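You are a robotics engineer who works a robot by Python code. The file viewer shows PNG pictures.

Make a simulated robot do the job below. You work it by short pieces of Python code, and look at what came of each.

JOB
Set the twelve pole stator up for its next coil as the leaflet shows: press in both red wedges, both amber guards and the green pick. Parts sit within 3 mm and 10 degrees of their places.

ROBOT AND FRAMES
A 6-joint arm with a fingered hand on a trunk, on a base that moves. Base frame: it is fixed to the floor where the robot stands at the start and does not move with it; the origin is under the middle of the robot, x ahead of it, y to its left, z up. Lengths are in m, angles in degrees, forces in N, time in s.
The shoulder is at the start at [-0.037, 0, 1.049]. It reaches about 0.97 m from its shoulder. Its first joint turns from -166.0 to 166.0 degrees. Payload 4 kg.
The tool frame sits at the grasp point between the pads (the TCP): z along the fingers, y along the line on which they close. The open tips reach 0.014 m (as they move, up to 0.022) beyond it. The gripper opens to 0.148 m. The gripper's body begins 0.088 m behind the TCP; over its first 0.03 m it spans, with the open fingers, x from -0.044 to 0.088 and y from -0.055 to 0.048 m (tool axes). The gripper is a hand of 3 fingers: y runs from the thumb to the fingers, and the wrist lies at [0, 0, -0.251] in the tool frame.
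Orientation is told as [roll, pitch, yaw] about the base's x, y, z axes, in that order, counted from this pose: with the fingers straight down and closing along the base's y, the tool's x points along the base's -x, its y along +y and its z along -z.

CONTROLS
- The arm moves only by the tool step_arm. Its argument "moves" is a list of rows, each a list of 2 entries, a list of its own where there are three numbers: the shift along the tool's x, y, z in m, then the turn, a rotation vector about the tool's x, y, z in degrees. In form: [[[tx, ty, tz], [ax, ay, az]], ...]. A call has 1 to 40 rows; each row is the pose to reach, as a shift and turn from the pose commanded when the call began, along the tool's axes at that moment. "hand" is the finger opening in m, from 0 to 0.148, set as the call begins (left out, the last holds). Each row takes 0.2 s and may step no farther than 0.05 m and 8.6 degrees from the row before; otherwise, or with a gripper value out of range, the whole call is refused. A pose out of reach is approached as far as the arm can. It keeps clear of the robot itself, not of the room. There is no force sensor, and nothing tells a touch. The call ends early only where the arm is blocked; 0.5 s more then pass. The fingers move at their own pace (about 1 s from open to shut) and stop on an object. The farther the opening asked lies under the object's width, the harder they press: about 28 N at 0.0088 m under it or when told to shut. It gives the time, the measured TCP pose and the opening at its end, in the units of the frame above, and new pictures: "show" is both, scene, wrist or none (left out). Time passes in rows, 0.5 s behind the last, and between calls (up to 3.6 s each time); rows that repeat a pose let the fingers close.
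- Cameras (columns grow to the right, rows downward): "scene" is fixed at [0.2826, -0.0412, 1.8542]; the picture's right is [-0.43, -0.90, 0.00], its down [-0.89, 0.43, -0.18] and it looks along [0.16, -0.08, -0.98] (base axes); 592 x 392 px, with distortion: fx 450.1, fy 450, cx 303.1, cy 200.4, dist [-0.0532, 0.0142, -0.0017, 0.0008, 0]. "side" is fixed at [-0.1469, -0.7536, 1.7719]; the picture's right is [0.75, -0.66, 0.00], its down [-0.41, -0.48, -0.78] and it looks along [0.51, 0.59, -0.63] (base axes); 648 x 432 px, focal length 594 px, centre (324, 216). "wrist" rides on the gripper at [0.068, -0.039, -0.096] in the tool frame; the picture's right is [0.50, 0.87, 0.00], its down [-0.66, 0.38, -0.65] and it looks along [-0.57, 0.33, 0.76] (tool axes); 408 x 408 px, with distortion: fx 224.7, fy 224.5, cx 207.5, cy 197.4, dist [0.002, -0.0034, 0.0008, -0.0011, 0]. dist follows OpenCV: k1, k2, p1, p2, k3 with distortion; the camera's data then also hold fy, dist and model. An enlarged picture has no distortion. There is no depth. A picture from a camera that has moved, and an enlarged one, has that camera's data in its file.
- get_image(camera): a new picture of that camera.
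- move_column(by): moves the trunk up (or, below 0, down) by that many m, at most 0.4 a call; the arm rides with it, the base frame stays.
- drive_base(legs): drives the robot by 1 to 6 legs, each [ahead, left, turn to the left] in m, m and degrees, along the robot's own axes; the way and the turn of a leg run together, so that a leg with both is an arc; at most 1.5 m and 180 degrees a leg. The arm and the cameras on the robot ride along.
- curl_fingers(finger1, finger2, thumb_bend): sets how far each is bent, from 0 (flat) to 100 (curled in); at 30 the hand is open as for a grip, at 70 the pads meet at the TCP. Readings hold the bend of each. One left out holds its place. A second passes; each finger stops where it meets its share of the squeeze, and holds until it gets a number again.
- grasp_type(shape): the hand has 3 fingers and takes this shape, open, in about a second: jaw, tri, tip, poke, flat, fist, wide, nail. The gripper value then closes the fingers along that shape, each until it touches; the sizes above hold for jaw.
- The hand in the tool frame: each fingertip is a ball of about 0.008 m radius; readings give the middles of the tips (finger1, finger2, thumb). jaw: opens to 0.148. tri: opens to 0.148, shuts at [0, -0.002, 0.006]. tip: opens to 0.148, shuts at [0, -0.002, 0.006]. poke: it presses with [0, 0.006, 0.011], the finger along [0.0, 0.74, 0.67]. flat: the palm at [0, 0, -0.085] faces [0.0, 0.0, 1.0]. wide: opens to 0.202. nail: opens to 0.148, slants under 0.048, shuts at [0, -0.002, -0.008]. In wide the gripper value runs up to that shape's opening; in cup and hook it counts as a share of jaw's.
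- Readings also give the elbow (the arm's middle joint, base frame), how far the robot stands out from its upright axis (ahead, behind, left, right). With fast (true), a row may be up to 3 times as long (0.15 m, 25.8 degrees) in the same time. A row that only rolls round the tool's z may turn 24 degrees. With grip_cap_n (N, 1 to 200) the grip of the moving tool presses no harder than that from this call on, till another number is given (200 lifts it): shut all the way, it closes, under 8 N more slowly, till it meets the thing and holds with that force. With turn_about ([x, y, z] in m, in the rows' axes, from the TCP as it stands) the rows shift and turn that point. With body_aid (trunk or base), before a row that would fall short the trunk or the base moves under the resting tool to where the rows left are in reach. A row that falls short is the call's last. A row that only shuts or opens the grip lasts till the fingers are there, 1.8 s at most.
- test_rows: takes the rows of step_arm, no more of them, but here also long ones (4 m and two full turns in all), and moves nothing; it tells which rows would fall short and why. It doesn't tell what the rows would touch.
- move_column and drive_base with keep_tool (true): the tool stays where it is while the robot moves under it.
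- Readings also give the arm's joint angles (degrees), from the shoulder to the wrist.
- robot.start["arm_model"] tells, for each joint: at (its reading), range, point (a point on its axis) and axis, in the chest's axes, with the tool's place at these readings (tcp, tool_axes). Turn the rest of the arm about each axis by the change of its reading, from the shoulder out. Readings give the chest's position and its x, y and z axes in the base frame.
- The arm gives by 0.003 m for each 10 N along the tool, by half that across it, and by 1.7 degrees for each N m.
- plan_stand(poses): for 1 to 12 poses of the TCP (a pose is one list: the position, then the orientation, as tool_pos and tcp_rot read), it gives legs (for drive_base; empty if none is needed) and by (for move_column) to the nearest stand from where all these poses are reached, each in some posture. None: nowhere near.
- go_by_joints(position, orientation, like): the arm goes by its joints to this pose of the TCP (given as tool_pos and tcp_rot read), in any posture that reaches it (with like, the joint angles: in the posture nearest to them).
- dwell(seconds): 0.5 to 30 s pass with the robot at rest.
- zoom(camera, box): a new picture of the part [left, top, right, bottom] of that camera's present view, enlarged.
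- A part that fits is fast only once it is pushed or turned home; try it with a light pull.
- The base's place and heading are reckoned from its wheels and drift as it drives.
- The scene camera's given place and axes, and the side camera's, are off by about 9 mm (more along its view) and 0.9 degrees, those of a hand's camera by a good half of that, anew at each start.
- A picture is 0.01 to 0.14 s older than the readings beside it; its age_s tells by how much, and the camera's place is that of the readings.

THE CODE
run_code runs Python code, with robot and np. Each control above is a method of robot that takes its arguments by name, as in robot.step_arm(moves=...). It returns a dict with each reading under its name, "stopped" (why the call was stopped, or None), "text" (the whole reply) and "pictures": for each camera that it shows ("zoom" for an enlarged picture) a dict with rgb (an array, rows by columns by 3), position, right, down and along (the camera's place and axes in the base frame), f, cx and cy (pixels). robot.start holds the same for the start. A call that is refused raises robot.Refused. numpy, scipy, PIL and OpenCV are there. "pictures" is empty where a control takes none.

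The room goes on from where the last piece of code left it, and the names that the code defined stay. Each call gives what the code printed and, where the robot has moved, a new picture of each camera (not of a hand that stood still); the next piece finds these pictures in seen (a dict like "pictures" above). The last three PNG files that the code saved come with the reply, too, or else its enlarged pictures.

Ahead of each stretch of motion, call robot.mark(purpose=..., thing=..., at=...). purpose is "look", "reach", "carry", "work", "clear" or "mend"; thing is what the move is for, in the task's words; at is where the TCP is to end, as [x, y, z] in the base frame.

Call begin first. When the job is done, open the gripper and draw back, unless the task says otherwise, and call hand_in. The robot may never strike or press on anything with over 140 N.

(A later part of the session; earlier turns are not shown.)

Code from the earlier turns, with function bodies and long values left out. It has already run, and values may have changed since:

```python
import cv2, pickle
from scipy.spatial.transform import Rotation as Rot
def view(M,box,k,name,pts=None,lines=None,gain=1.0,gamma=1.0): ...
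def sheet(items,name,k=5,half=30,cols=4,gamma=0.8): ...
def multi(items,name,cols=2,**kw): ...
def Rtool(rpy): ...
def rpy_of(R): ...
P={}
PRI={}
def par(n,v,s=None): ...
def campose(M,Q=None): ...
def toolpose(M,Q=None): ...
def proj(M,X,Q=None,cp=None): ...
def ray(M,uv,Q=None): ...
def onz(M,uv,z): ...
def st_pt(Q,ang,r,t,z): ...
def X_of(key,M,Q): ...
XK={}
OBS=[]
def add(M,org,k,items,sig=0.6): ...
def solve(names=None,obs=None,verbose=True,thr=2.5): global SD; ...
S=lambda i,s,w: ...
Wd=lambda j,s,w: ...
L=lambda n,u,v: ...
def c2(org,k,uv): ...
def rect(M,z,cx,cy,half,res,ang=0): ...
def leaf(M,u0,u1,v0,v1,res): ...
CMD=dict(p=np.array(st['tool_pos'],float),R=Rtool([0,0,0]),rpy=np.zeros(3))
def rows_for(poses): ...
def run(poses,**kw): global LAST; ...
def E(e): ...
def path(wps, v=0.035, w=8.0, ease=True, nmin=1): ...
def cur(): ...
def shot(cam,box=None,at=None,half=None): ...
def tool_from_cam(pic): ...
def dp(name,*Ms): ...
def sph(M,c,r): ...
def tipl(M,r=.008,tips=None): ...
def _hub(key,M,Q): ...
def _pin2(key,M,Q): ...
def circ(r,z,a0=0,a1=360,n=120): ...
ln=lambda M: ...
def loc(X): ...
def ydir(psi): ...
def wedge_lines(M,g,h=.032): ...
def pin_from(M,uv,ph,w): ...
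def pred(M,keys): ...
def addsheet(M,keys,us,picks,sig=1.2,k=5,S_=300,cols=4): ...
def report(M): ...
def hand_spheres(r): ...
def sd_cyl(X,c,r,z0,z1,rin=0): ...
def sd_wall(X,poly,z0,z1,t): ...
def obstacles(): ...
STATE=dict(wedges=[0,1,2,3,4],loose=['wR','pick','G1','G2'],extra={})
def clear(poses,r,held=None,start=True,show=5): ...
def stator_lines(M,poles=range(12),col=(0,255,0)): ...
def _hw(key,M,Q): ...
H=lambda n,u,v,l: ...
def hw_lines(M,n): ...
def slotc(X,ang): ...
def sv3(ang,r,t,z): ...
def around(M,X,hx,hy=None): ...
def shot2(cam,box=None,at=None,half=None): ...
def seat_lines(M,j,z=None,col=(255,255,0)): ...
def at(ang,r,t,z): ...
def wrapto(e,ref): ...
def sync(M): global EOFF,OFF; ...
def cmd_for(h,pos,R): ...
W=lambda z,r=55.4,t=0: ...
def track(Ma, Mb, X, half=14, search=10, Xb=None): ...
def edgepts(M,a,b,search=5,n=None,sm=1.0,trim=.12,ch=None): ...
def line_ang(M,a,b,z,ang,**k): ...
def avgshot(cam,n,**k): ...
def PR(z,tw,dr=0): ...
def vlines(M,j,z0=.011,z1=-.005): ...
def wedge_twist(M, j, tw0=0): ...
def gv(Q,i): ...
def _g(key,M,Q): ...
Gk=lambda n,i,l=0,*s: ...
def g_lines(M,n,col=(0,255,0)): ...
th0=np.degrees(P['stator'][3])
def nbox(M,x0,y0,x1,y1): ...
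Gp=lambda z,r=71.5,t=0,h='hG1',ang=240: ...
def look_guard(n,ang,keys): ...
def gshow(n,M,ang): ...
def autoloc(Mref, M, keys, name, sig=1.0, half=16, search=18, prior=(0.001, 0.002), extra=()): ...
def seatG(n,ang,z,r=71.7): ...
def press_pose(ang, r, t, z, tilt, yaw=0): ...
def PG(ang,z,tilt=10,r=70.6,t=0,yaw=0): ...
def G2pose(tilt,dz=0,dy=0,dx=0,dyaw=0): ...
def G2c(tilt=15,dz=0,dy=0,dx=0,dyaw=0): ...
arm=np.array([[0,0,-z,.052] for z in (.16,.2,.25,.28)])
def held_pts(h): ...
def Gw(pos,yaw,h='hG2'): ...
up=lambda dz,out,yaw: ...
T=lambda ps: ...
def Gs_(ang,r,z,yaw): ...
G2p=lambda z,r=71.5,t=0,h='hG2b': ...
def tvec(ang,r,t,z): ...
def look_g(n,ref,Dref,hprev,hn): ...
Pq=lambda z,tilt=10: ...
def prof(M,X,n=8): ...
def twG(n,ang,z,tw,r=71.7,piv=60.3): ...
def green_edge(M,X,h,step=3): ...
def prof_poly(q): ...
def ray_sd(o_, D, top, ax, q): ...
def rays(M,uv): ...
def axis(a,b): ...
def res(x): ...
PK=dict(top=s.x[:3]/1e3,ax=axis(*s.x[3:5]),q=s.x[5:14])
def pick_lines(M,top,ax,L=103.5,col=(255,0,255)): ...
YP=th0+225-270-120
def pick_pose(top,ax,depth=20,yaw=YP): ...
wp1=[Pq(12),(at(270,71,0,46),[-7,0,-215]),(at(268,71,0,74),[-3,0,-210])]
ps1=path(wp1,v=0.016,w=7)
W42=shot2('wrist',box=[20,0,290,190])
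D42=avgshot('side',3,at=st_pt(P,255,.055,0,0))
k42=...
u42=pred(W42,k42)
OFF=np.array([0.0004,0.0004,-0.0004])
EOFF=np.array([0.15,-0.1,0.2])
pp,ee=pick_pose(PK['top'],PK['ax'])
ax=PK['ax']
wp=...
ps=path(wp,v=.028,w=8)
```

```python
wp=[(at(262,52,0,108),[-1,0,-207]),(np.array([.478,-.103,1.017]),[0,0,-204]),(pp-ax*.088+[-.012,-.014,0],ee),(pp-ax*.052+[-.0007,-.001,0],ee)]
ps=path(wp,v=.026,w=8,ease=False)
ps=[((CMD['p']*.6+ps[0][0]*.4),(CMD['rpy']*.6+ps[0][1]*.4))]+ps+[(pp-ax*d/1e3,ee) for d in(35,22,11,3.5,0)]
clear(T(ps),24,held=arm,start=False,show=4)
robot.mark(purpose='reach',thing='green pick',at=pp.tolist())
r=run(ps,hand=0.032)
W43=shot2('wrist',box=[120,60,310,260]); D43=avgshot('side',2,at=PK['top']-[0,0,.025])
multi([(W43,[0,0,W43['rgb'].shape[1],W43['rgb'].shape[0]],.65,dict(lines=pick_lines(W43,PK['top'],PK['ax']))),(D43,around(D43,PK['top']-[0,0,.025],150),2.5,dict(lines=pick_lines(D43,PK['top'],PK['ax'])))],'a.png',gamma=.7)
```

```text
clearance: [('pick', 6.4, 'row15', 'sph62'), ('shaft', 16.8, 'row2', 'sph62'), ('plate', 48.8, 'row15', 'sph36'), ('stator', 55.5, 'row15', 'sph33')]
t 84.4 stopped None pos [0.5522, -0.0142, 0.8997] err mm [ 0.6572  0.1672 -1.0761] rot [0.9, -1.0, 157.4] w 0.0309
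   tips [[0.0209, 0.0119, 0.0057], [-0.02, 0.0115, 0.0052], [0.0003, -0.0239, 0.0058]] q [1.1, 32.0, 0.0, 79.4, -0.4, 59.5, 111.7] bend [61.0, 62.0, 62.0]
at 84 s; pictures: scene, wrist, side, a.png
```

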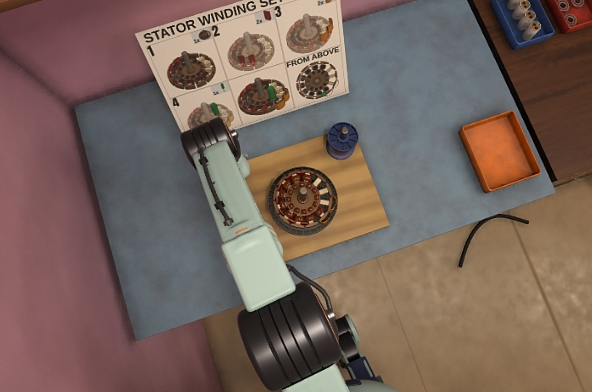

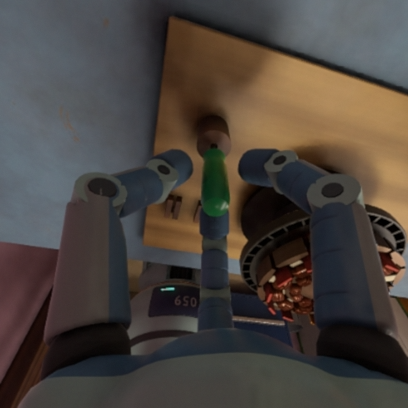

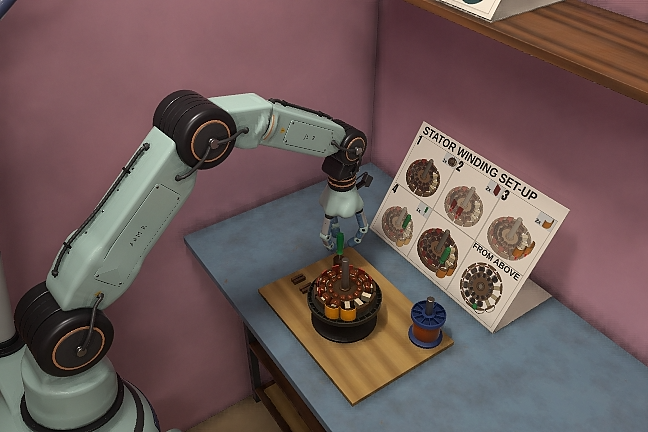

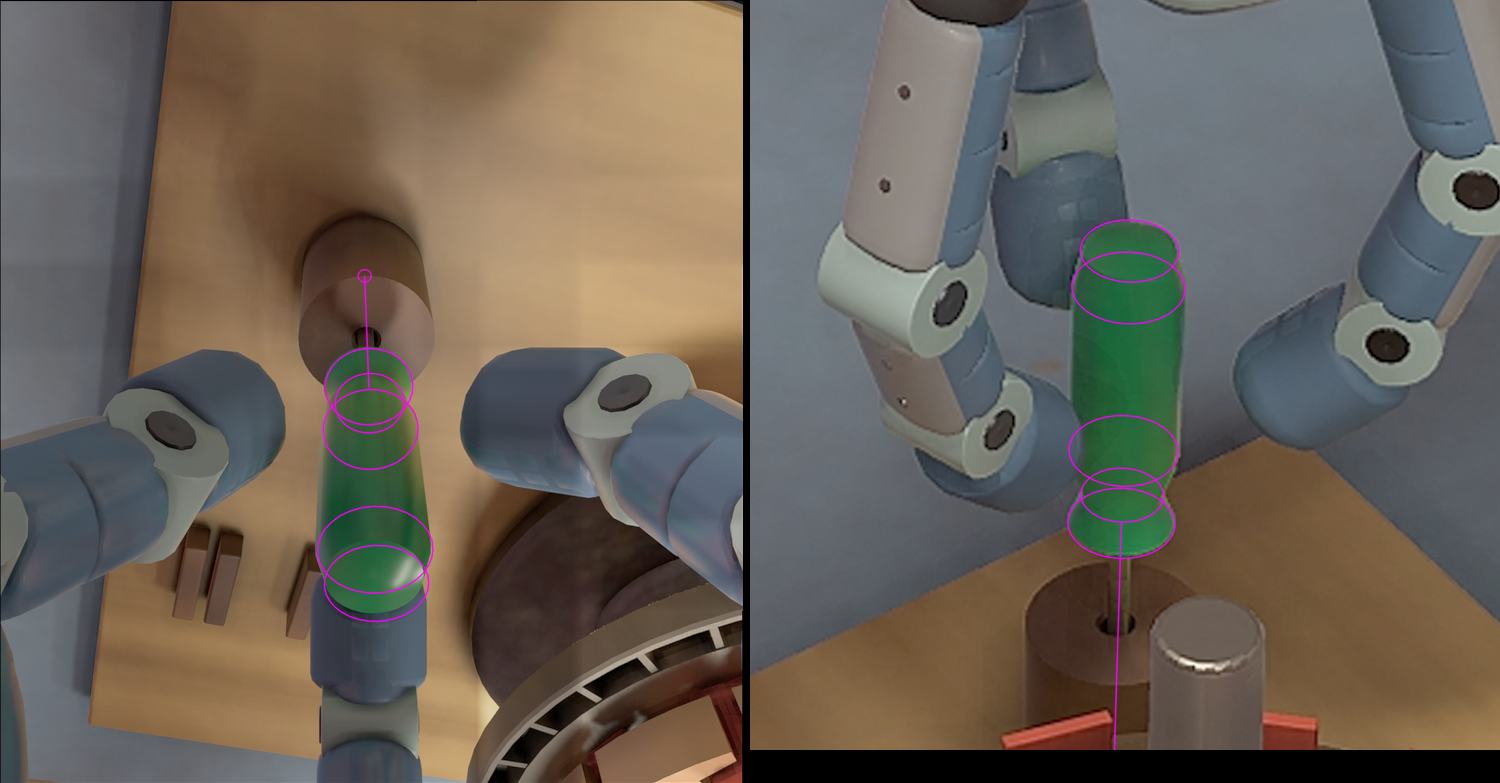

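```python
r=run([(CMD['p'],CMD['rpy'])],hand=0.0,grip_cap_n=25)
W44=shot2('wrist',box=[160,100,270,240]); D44=avgshot('side',2,at=PK['top']-[0,0,.025])
multi([(W44,[0,0,W44['rgb'].shape[1],W44['rgb'].shape[0]],.9,dict(lines=pick_lines(W44,PK['top'],PK['ax']))),(D44,around(D44,PK['top']-[0,0,.025],150),2.5,dict(lines=pick_lines(D44,PK['top'],PK['ax'])))],'a.png',gamma=.7)
S44=avgshot('scene',3,at=st_pt(P,0,0,0,0),half=(42,42))
L44=avgshot('side',2,box=[405,220,540,325])
view(L44,[0,0,L44['rgb'].shape[1],L44['rgb'].shape[0]],1.7,'b.png',gamma=.8)
view(S44,[0,0,S44['rgb'].shape[1],S44['rgb'].shape[0]],2.2,'c.png',gamma=.65,pts=[proj(S44,st_pt(P,225,.057,0,z)) for z in(0,-.021)])
```

```text
t 85.8 stopped None pos [0.5523, -0.014, 0.9] err mm [ 0.7572  0.3672 -0.7761] rot [0.9, -1.0, 157.4] w 0.0125
   tips [[0.012, 0.0072, 0.0051], [-0.0113, 0.0069, 0.0045], [0.0001, -0.0116, 0.0044]] q [1.1, 32.0, 0.0, 79.4, -0.4, 59.5, 111.7] bend [67.0, 68.0, 67.0]
at 86 s; pictures: scene, wrist, side, a.png, b.png, c.png
```

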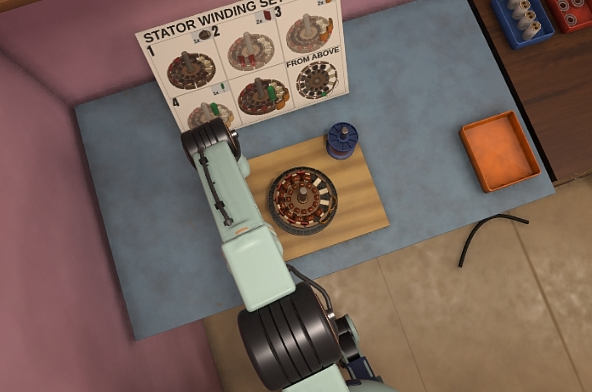

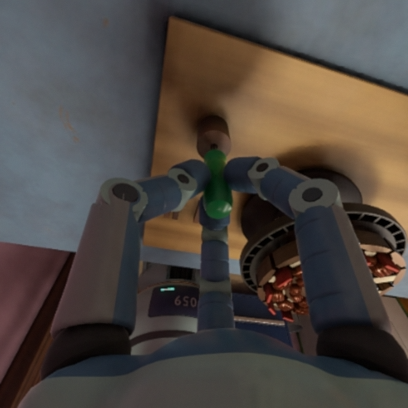

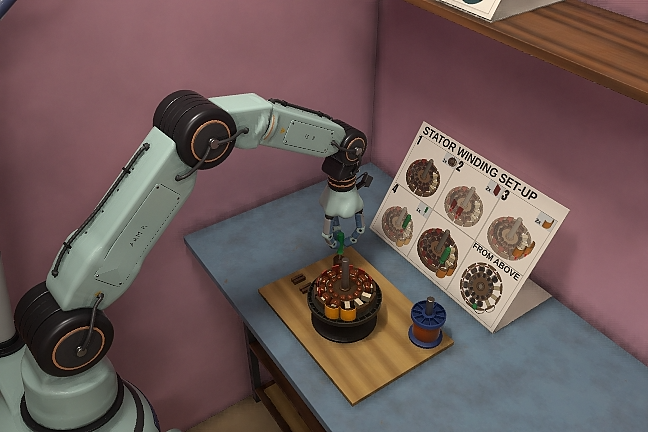

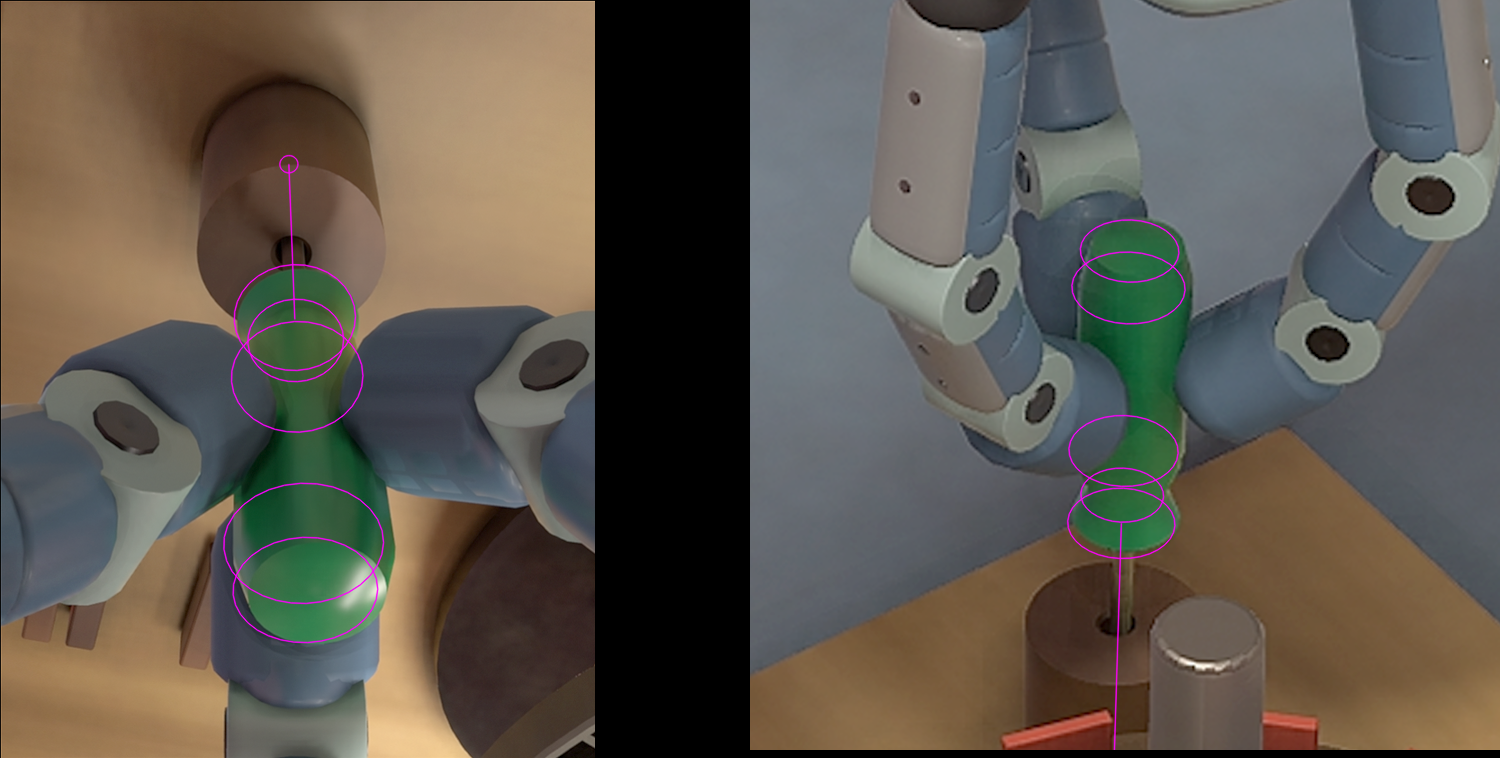

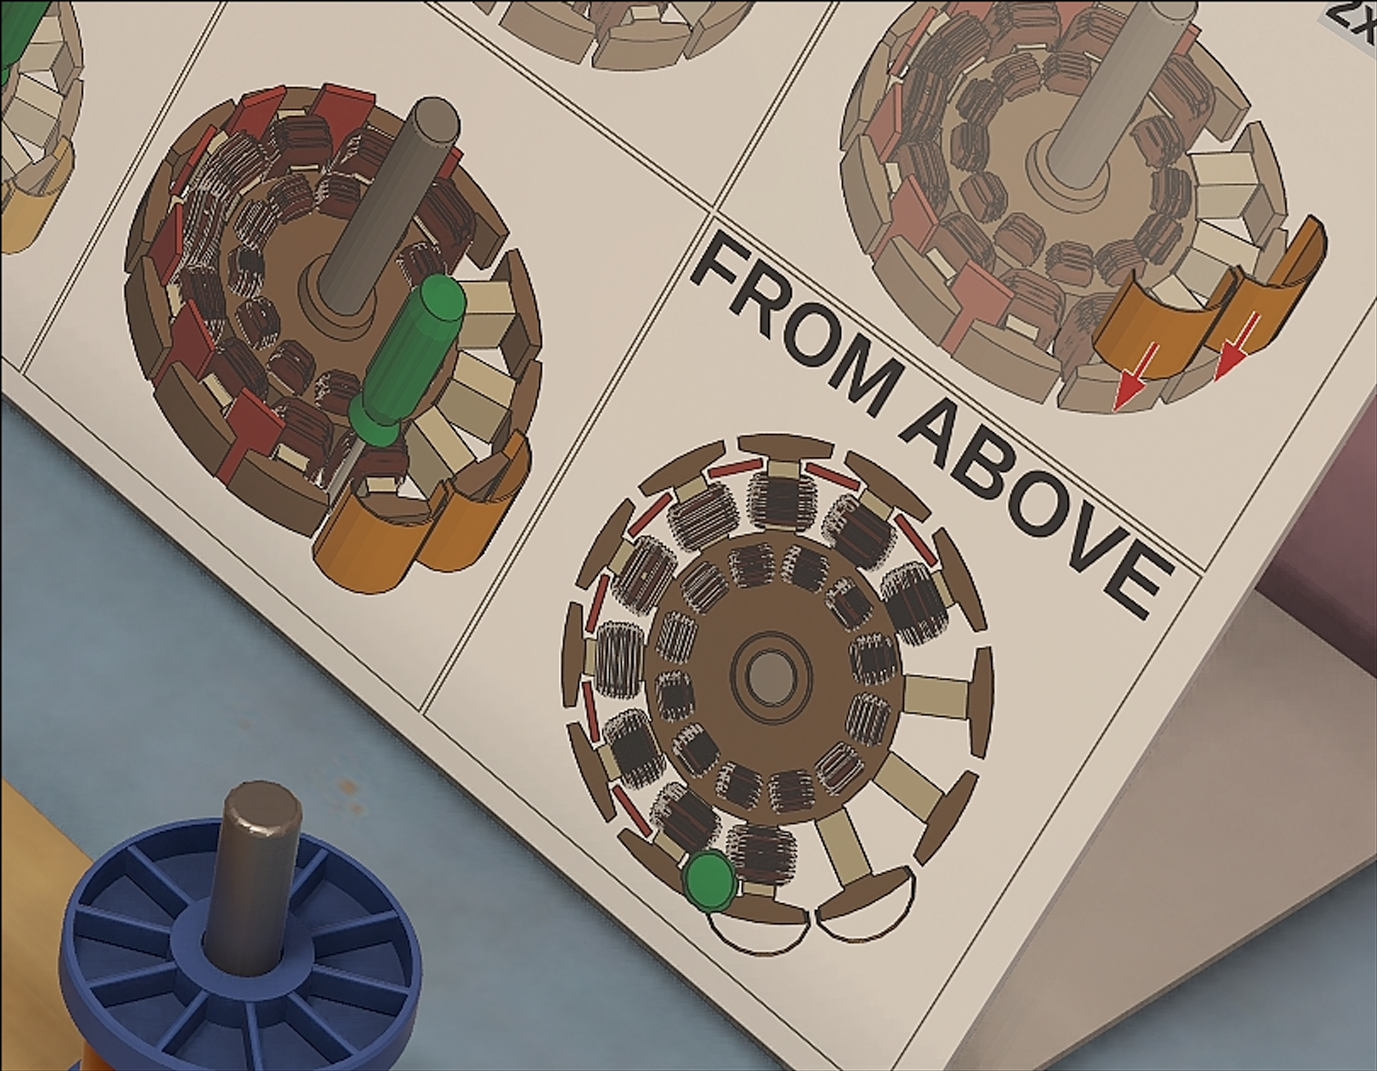

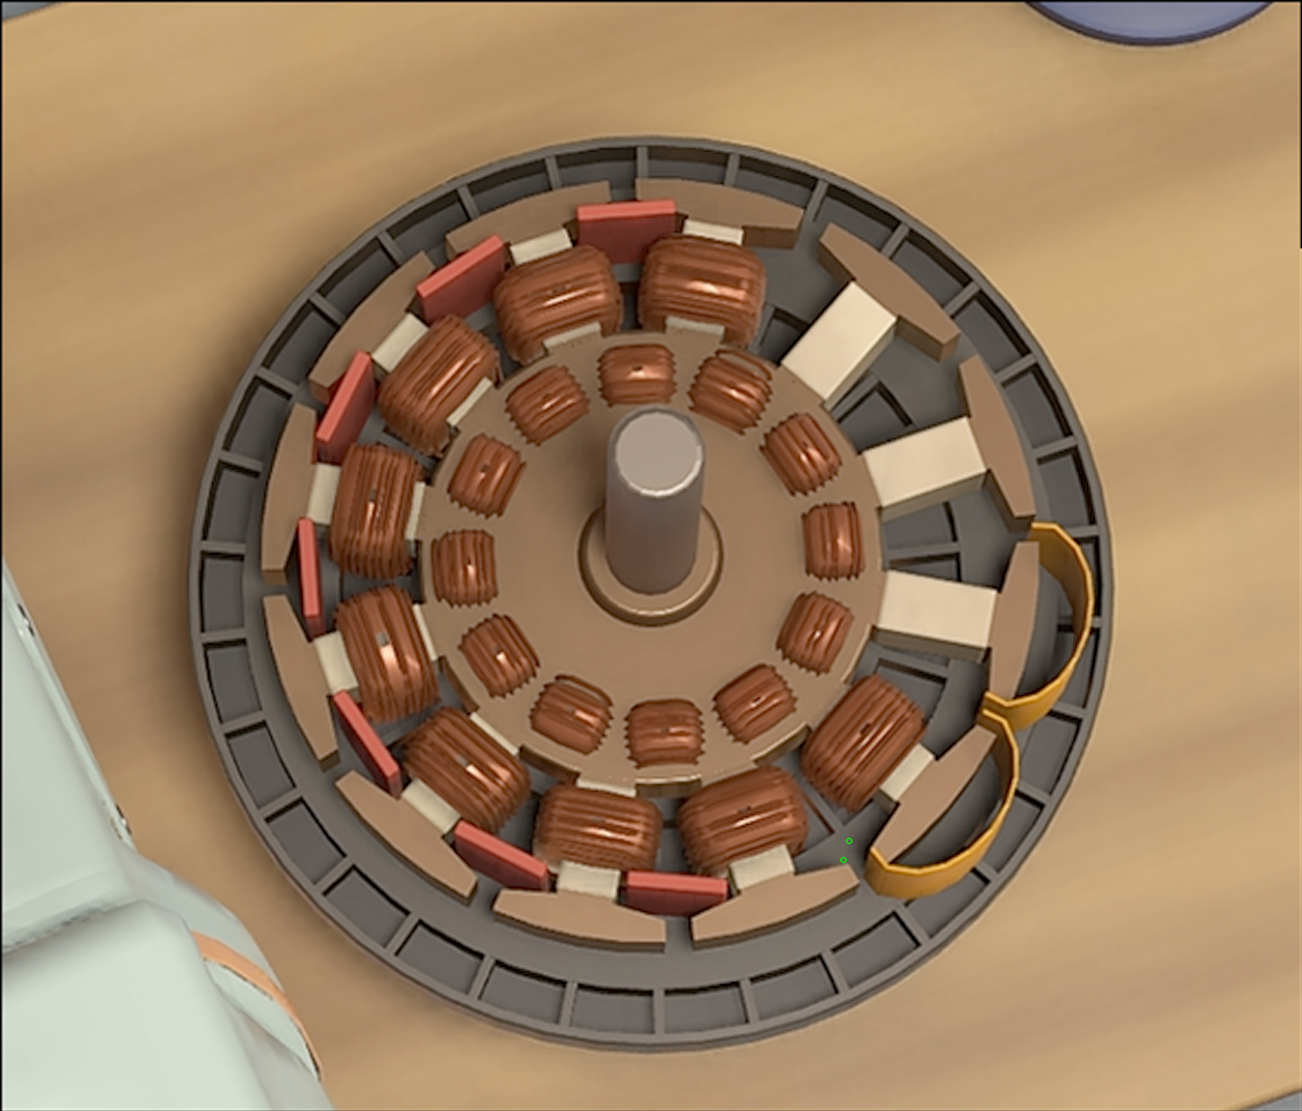

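```python
im=L44['rgb'].astype(float); k=1.7
red=((im[...,0]-im[...,1])>55)&((im[...,1]-im[...,2])<18); grn=(im[...,1]-im[...,0])>25
def cen(mask,u,h):
    y,x=np.nonzero(mask); s=np.hypot(x+.5-u[0]/k,y+.5-u[1]/k)<h; return np.array([x[s].mean()+.5,y[s].mean()+.5])
wu=[cen(red,u,20) for u in[(915,540),(833,476),(735,469),(650,514),(597,603),(590,712),(631,810)]]+[np.array([772,678])/k]
wx=[55.5*np.array([np.cos(np.radians(30*j+15)),np.sin(np.radians(30*j+15))]) for j in range(7)]+[np.zeros(2)]
sh=[(S(11,1,'o'),(991,647)),(S(11,-1,'o'),(985,758)),(S(10,1,'o'),(978,774)),(S(10,-1,'o'),(922,864)),(S(0,-1,'o'),(989,629))]
for key,u in sh: wu.append(np.array(u)/k); wx.append(slotc(X_of(key,None,P),0)[:2])
Hh,_=cv2.findHomography(np.array(wu),np.array(wx),0); f=lambda u:cv2.perspectiveTransform(np.array(u,float).reshape(-1,1,2),Hh)[:,0]
print(np.round(f(wu)-np.array(wx),2)); c=f(cen(grn,(709,880),22))[0]; print('pick',np.hypot(*c),np.degrees(np.arctan2(c[1],c[0]))%360)
HP=dict(top=np.array([0,0,-.0148]),ax=np.array([0,0,1.]))
def heldP(): return np.array([np.r_[HP['top']+HP['ax']*s/1e3,(.0085 if s<50 else .0015)] for s in np.arange(8,104,5.3)])
STATE['loose']=[]; STATE['extra']['holder']=([PK['top'][:2]+PK['ax'][:2]*.1+.013*np.array([np.cos(a),np.sin(a)]) for a in np.linspace(0,2*np.pi,13)],.81,.841)
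def Ptip(z,r=57,t=0,ang=225,yaw=YP):
    R0_=Rtool([0,0,yaw]); a=R0_@HP['ax']; v=np.cross(a,[0,0,-1.]); R=Rot.from_rotvec(v).as_matrix()@R0_
    tip=HP['top']+HP['ax']*PK.get('L',103.5)/1e3
    return st_pt(P,ang,r/1e3,t/1e3,z/1e3)-R@tip-OFF,wrapto(rpy_of(R),[0,0,yaw])-EOFF
p0,e0=CMD['p'].copy(),CMD['rpy'].copy()
wp=[(p0-ax*.018,e0),(p0-ax*.045,e0),Ptip(-4,135,0,91),Ptip(24,80,0,118),Ptip(27,50,0,185),Ptip(22,56,0,221),Ptip(15)]
ps=path(wp,v=.024,w=8); print(len(ps)); clear(T(ps),14,held=np.r_[heldP(),arm],start=False,show=7)
for p,e in ps: print(np.round(p,3),np.round(e,1))
```

```text
[[-0.19  0.2 ]
 [-0.08  0.05]
 [-0.03 -0.  ]
 [ 0.07  0.01]
 [ 0.1   0.07]
 [ 0.06  0.  ]
 [-0.15 -0.1 ]
 [ 0.01 -0.13]
 [-0.07 -0.08]
 [ 0.19 -0.16]
 [-0.05  0.32]
 [-0.07  0.12]
 [ 0.2  -0.31]]
pick 57.079015736992986 225.61954457717042
14
clearance: [('G1s', 5.2, 'row12', 'sph107'), ('coils', 7.6, 'row12', 'sph107'), ('holder', 9.9, 'row0', 'sph107'), ('board', 13.0, 'row0', 'sph107'), ('W6', 13.4, 'row11', 'sph107'), ('stator', 13.6, 'row12', 'sph107'), ('W4', 13.7, 'row8', 'sph107')]
[ 0.552 -0.014  0.909] [   0.9   -1.  -202.5]
[ 0.552 -0.014  0.93 ] [   0.9   -1.  -202.5]
[ 0.552 -0.015  0.953] [   0.8   -0.9 -202.5]
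[ 0.543 -0.02   0.974] [   0.2   -0.2 -202.5]
[ 0.529 -0.027  0.991] [  -0.2    0.1 -202.5]
[ 0.511 -0.035  1.002] [  -0.2    0.1 -202.5]
[ 0.49  -0.043  1.01 ] [  -0.2    0.1 -202.5]
[ 0.47  -0.053  1.015] [  -0.2    0.1 -202.5]
[ 0.451 -0.067  1.017] [  -0.2    0.1 -202.5]
[ 0.433 -0.082  1.018] [  -0.2    0.1 -202.5]
[ 0.418 -0.099  1.018] [  -0.2    0.1 -202.5]
[ 0.405 -0.119  1.018] [  -0.2    0.1 -202.5]
[ 0.398 -0.138  1.013] [  -0.2    0.1 -202.5]
[ 0.398 -0.142  1.006] [  -0.2    0.1 -202.5]
at 86 s; pictures: none, as the robot has not moved
```

```python
OFF=np.array([0.0001,0.0002,0.0003])
wp=[(p0-ax*.018,e0),(p0-ax*.046,e0),Ptip(-2,135,0,91),Ptip(25,80,0,118),Ptip(28,52,0,180),Ptip(24,56,0,220),Ptip(15)]
ps=path(wp,v=.022,w=8); ps=[(p0-ax*.003,e0)]+ps
clear(T(ps),14,held=np.r_[heldP(),arm],start=False,show=4)
robot.mark(purpose='carry',thing='green pick',at=Ptip(-21)[0].tolist())
r=run(ps)
W45=shot2('wrist',box=[90,10,340,240]); D45=avgshot('side',3,at=st_pt(P,225,.057,0,.045))
def held_world(M): tp,tR=toolpose(M); return tp+tR@HP['top'],tR@HP['ax']
view(W45,[0,0,W45['rgb'].shape[1],W45['rgb'].shape[0]],.85,'b.png',lines=pick_lines(W45,*held_world(W45))+stator_lines(W45,[5,6,7,8,10])+g_lines(W45,'Ga'),gamma=.6)
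view(D45,[150,0,500,432],2.8,'a.png',gamma=.65,lines=pick_lines(D45,*held_world(D45))+g_lines(D45,'Ga'))
```

```text
clearance: [('board', 4.6, 'row0', 'sph107'), ('G1s', 5.2, 'row14', 'sph107'), ('coils', 7.6, 'row14', 'sph107'), ('holder', 10.2, 'row0', 'sph107')]
t 89.4 stopped None pos [0.3986, -0.1397, 1.0049] err mm [ 0.7871  2.0768 -0.6778] rot [-0.2, 0.0, 157.4] w 0.0125
   tips [[0.012, 0.0072, 0.0051], [-0.0113, 0.0069, 0.0045], [0.0001, -0.0116, 0.0044]] q [19.8, 6.3, 0.0, 104.4, 4.3, 59.7, 90.9] bend [67.0, 68.0, 67.0]
at 89 s; pictures: scene, wrist, side, b.png, a.png
```

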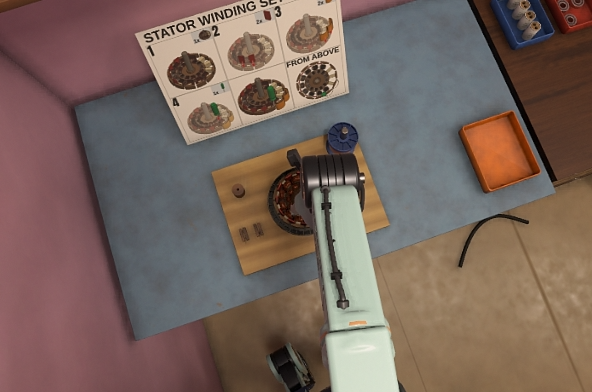

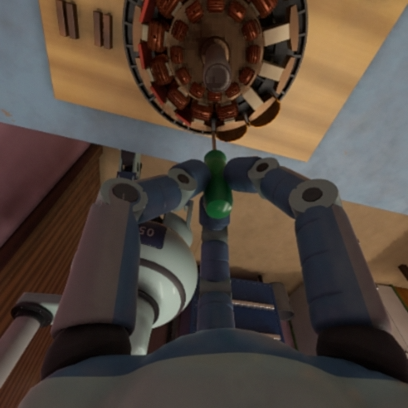

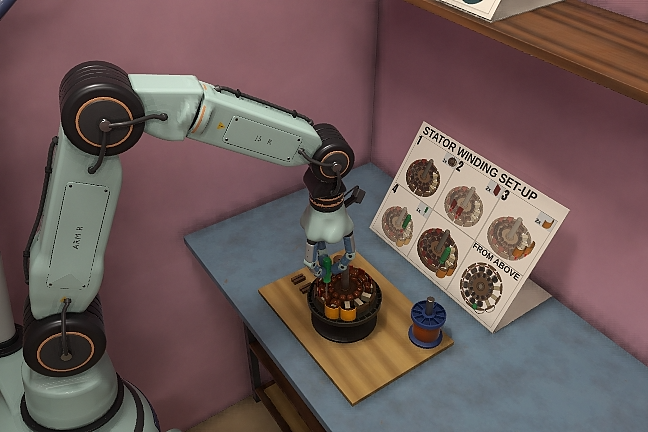

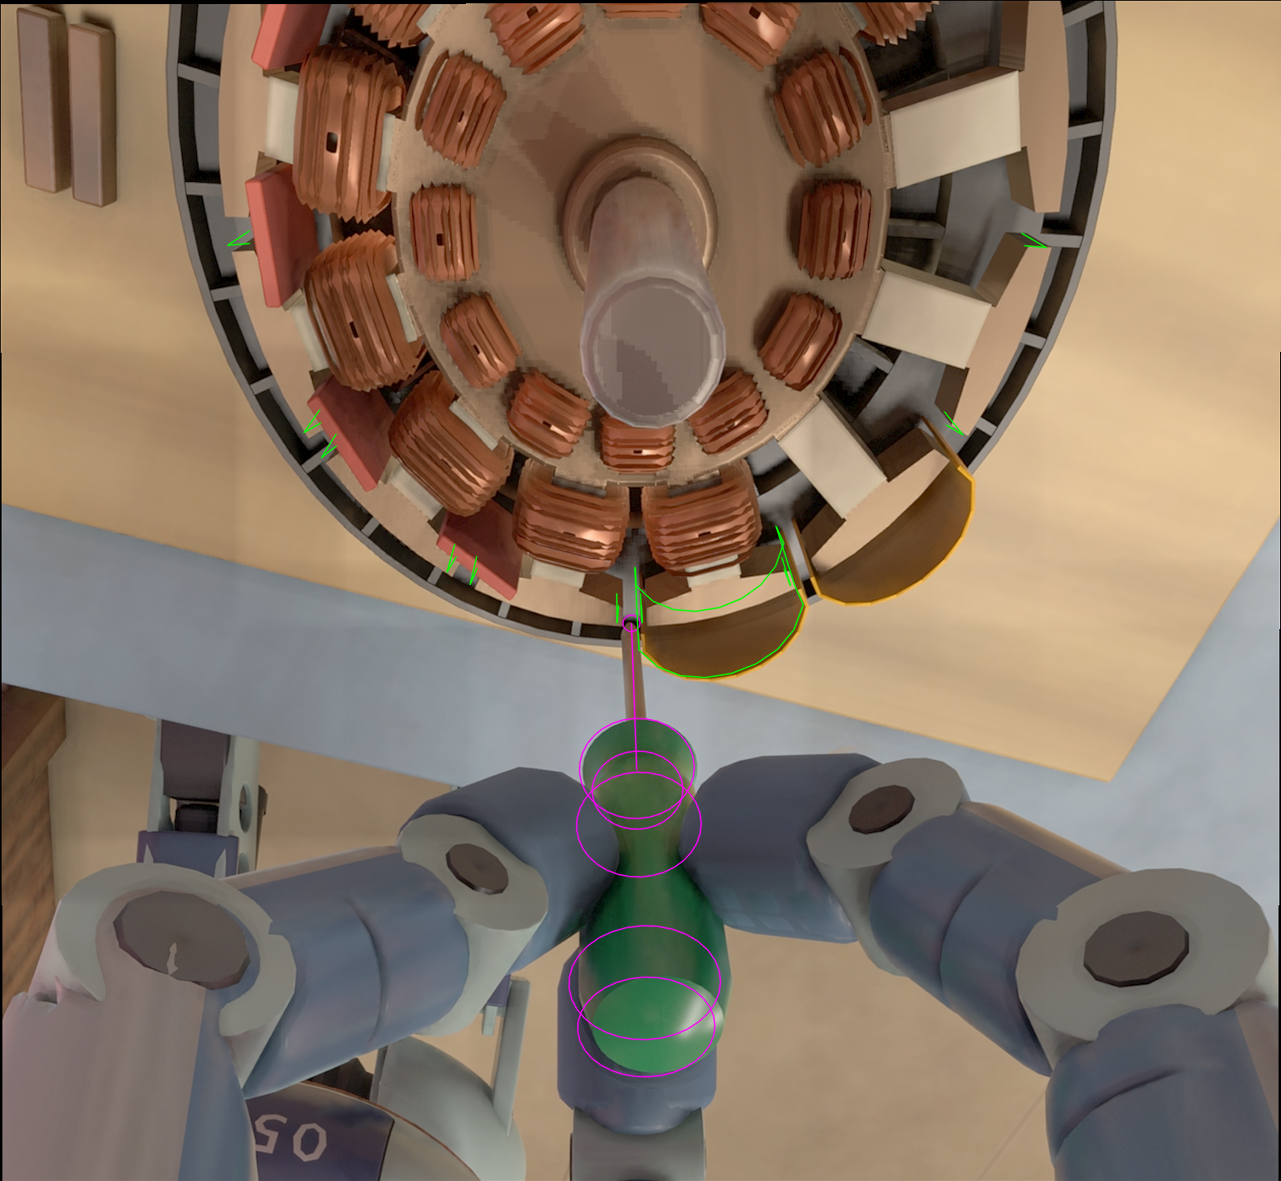

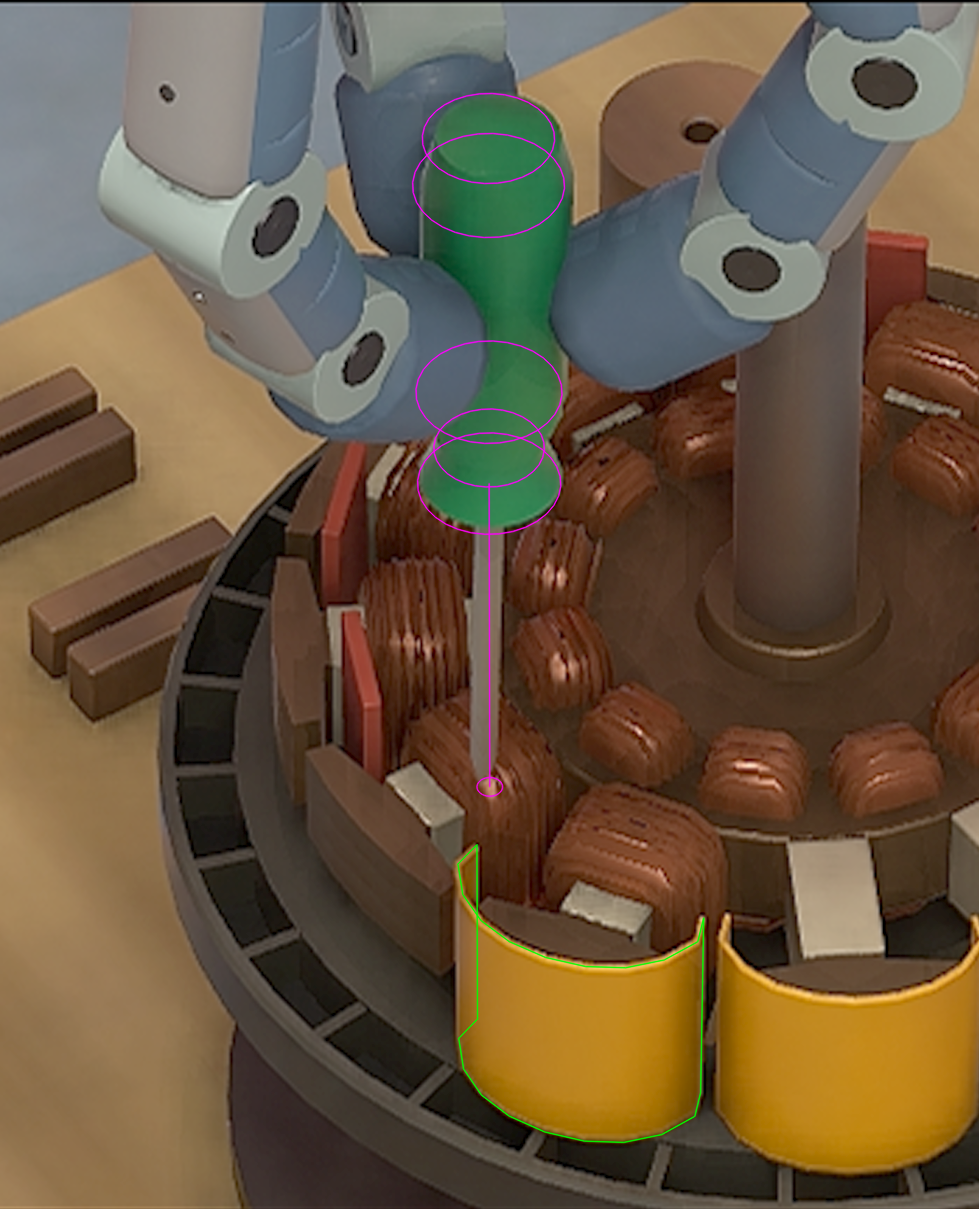

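```python
k45=[S(11,-1,'o'),S(10,1,'o'),S(10,-1,'o'),S(4,1,'o'),S(7,1,'o'),S(7,1,'i'),Gk('Ga',-4,0),Gk('Gb',4,0)]; u45=pred(W45,k45)
sheet([(W45,u) for u in u45],'c.png',k=7.5,half=20,gamma=.55)
tp_,ax_=held_world(W45); tipX=tp_+ax_*.1035
bw=around(W45,tipX-ax_*.02,60,100); bd=around(D45,tipX-ax_*.02,40,67); print(bw,bd)
multi([(W45,bw,5),(D45,bd,7.5)],'a.png',gamma=.6)
bw2=around(W45,tp_+ax_*.005,130); bd2=around(D45,tp_+ax_*.028,90); print(bw2,bd2)
```

```text
[685, 694, 805, 894] [284, 171, 364, 305]
[628, 1043, 888, 1303] [234, 24, 414, 204]
at 89 s; pictures: c.png, a.png
```

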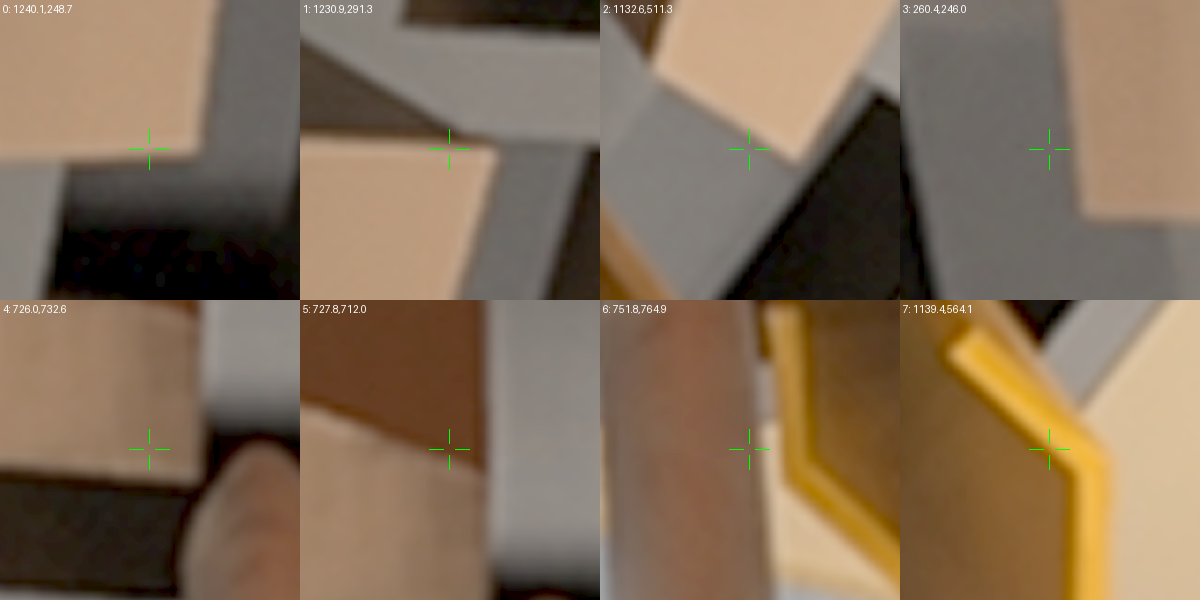

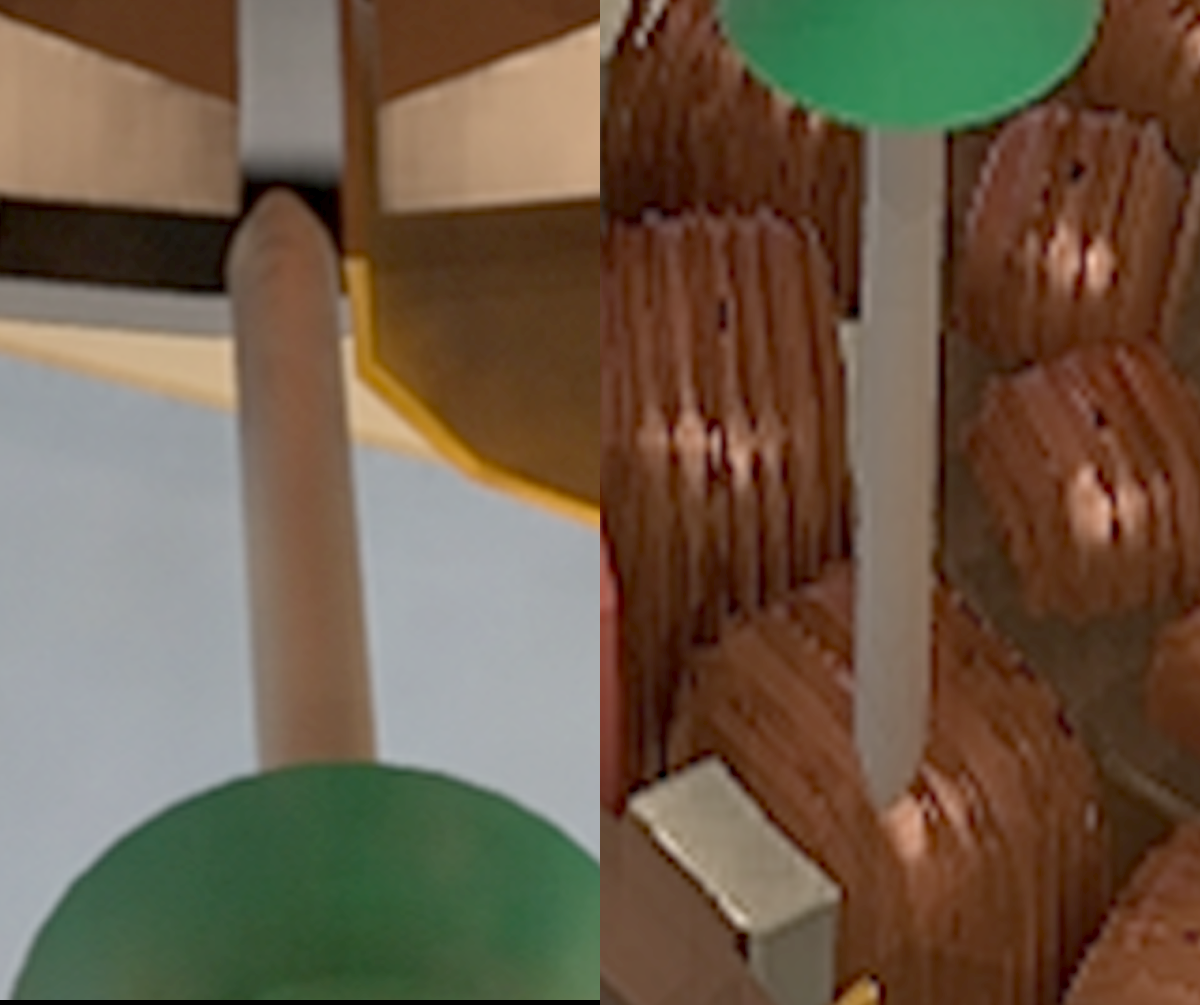

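```python
dp('dp45',W45,D45); PRI['dp45']=(np.zeros(6),np.array([.0012]*3+[.002]*3))
addsheet(W45,k45,u45,[(201,155),(499,149),(798,166),(1085,220),(202,487),(486,468),(797,470),(1092,464)],sig=.8,k=7.5)
def _pk(key,M,Q):
    _,n,s=key; h=Q[n]; tp,tR=toolpose(M,Q); a=np.array([h[3],h[4],1.]); a/=np.linalg.norm(a)
    return tp+tR@(h[:3]+a*(Q[s][0] if isinstance(s,str) else s))
XK['pk']=_pk
par('hP',[0,0,-.0148,0,0],[.003]*3+[.1]*2); par('Lp',[.1035],[.003])
for n,v in(('sa',.063),('sb',.099),('sc',.060),('sd',.099)): par(n,[v],[.02])
add(W45,bw[:2],5,[(('pk','hP','Lp'),(277,196)),(('pk','hP','sa'),(318,762)),(('pk','hP','sb'),(281,265))],sig=.6)
add(D45,bd[:2],7.5,[(('pk','hP','Lp'),(286,808)),(('pk','hP','sc'),(306,130)),(('pk','hP','sd'),(293,740))],sig=.5)
add(W45,[0,0],.85,[(('pk','hP',0.),(657,1025))],sig=2.5); add(D45,[150,0],2.8,[(('pk','hP',0.),(497,135))],sig=.9)
solve(['dp45','hP','Lp','sa','sb','sc','sd'],[o_ for o_ in OBS if o_[0].get('dp')=='dp45']); report(W45)
print(P['hP'][:3]*1e3,np.degrees(P['hP'][3:]),P['Lp'],SD['hP'],SD['Lp'])
def pshow(M,n='hP'): print('top',np.round(slotc(X_of(('pk',n,0.),M,P),225),2),'tip',np.round(slotc(X_of(('pk',n,'Lp'),M,P),225),2))
pshow(W45)
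HP['top']=P['hP'][:3].copy(); HP['ax']=np.r_[P['hP'][3:],1]/np.linalg.norm(np.r_[P['hP'][3:],1]); PK['L']=P['Lp'][0]*1e3
multi([(W45,[630,680,900,1300],1.7,dict(lines=pick_lines(W45,*held_world(W45),L=PK['L']))),(D45,[260,20,390,320],3.5,dict(lines=pick_lines(D45,*held_world(D45),L=PK['L'])))],'a.png',gamma=.65)
```

```text
rms(sig) 0.8328972672077847
true [ 0.3983 -0.1406  1.0054] [  0.0177  -0.0532 157.395 ]  true-cmd mm [ 0.465   1.2048 -0.19  ] true-read [ 0.365   1.0048 -0.49  ] true-cam [ 1.3719 -0.6054  0.3247] [ -0.3225  -0.0674 157.4365]
[  1.2647   0.6515 -15.0092] [-0.768  -0.5694] [0.1035] [0.0003 0.0002 0.0003 0.0024 0.0022] [0.0003]
top [ 55.73   0.26 118.22] tip [56.5  -1.35 14.7 ]
at 89 s; pictures: a.png
```

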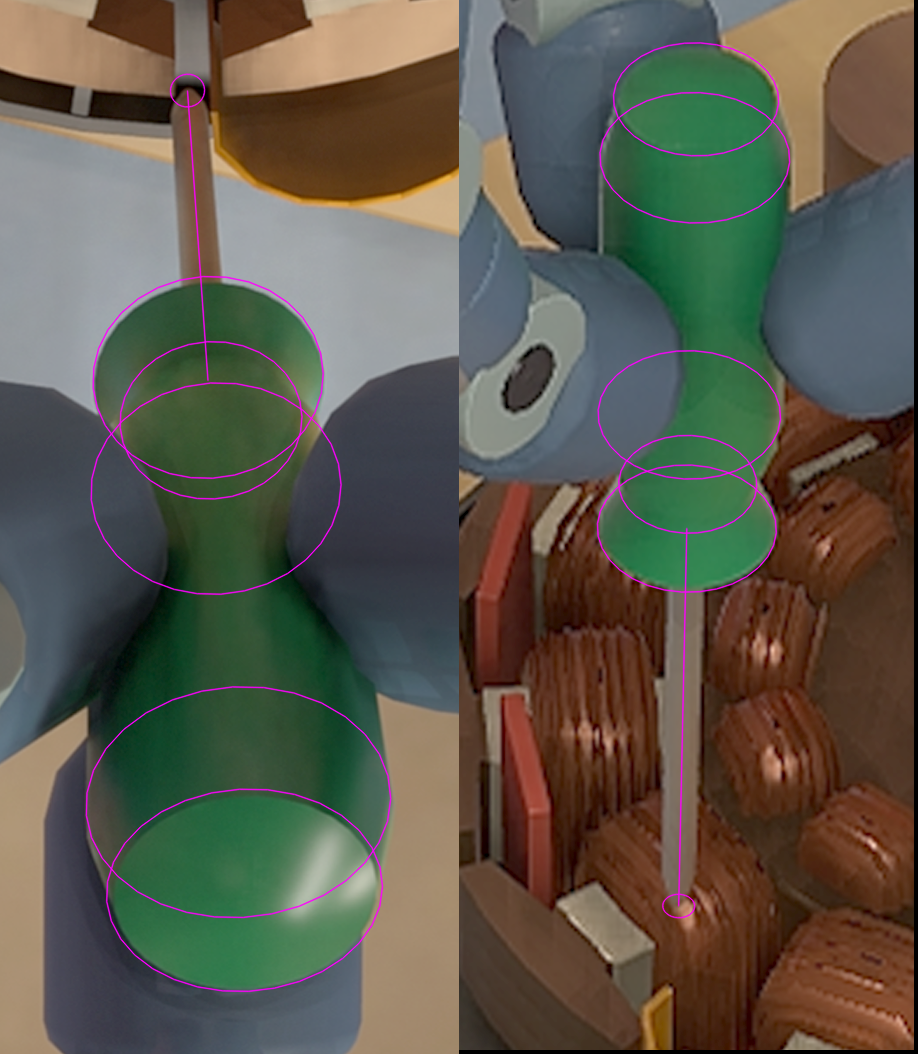

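```python
sync(W45); OFF[1]-=.0002
ps=[Ptip(z) for z in(12,6,-2,-9,-13)]
clear(T(ps),14,held=heldP(),start=False,show=5)
r=run(ps)
def look_p(n,ref,Dref,hprev,hn,zc):
    W=shot2('wrist',box=[90,10,340,240]); D=avgshot('side',3,at=st_pt(P,225,.057,0,zc)); nm='dp%d'%n
    dp(nm,W,D); PRI[nm]=(np.zeros(6),np.array([.001]*3+[.0015]*3))
    for Mr,key,uv,s in [o_ for o_ in OBS if o_[0] is ref and o_[1][0]!='pk']:
        X=X_of(key,Mr,P); u0=proj(W,X)
        if min(u0)<30 or u0[0]>W['rgb'].shape[1]-30: continue
        u,d,c=track(Mr,W,X,9,12); print(key,np.round(d,1),round(float(c),2))
        if c>.93: OBS.append((W,key,u+(uv-proj(Mr,X)),s))
    solve([nm],[o_ for o_ in OBS if o_[0].get('dp')==nm]); report(W); pshow(W,hprev)
    tp_,ax_=held_world(W); bd=around(D,tp_+ax_*.05,75,150)
    multi([(W,[610,640,900,1300],1.7,dict(lines=pick_lines(W,tp_,ax_,L=PK['L'])+stator_lines(W,[7]))),(D,bd,3.7,dict(lines=pick_lines(D,tp_,ax_,L=PK['L'])))],'a.png',gamma=.6)
    return W,D
W46,D46=look_p(46,W45,D45,'hP','hP2',.03)
```

```text
clearance: [('stator', -8.6, 'row2', 'sph107'), ('G1s', 2.2, 'row3', 'sph103'), ('coils', 3.2, 'row0', 'sph107'), ('plate', 6.6, 'row3', 'sph107'), ('W6', 19.5, 'row0', 'sph107')]
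t 90.7 stopped None pos [0.3962, -0.1409, 0.977] err mm [-0.454   0.814  -0.8709] rot [0.4, 0.9, 157.9] w 0.0125
   tips [[0.012, 0.0072, 0.0051], [-0.0113, 0.0069, 0.0045], [0.0001, -0.0116, 0.0044]] q [19.4, 7.4, 0.0, 107.8, 3.7, 54.2, 90.8] bend [67.0, 68.0, 67.0]
('shoe', 11, -1, 'o') [-7.9 -7. ] 0.93
('shoe', 10, 1, 'o') [-8.3 -7.3] 0.91
('shoe', 10, -1, 'o') [-7.5 -7. ] 0.87
('shoe', 4, 1, 'o') [-10.3 -11.1] 0.99
('shoe', 7, 1, 'o') [-7. -6.] 0.72
('shoe', 7, 1, 'i') [ 7. 12.] 0.86
('g', 'Ga', -4, 0) [  5. -12.] 0.36
('g', 'Gb', 4, 0) [-8.  -6.4] 0.97
rms(sig) 0.7436970897712518
true [ 0.3965 -0.142   0.9779] [  0.5705   0.7389 157.835 ]  true-cmd mm [-0.1171 -0.2379  0.0408] true-read [-0.582  -1.2427  0.2308] true-cam [ 0.9078 -1.1732  2.1399] [  0.3161   0.9717 157.9871]
top [57.74  1.15 90.76] tip [ 57.78   1.13 -12.77]
at 91 s; pictures: scene, wrist, side, a.png
```

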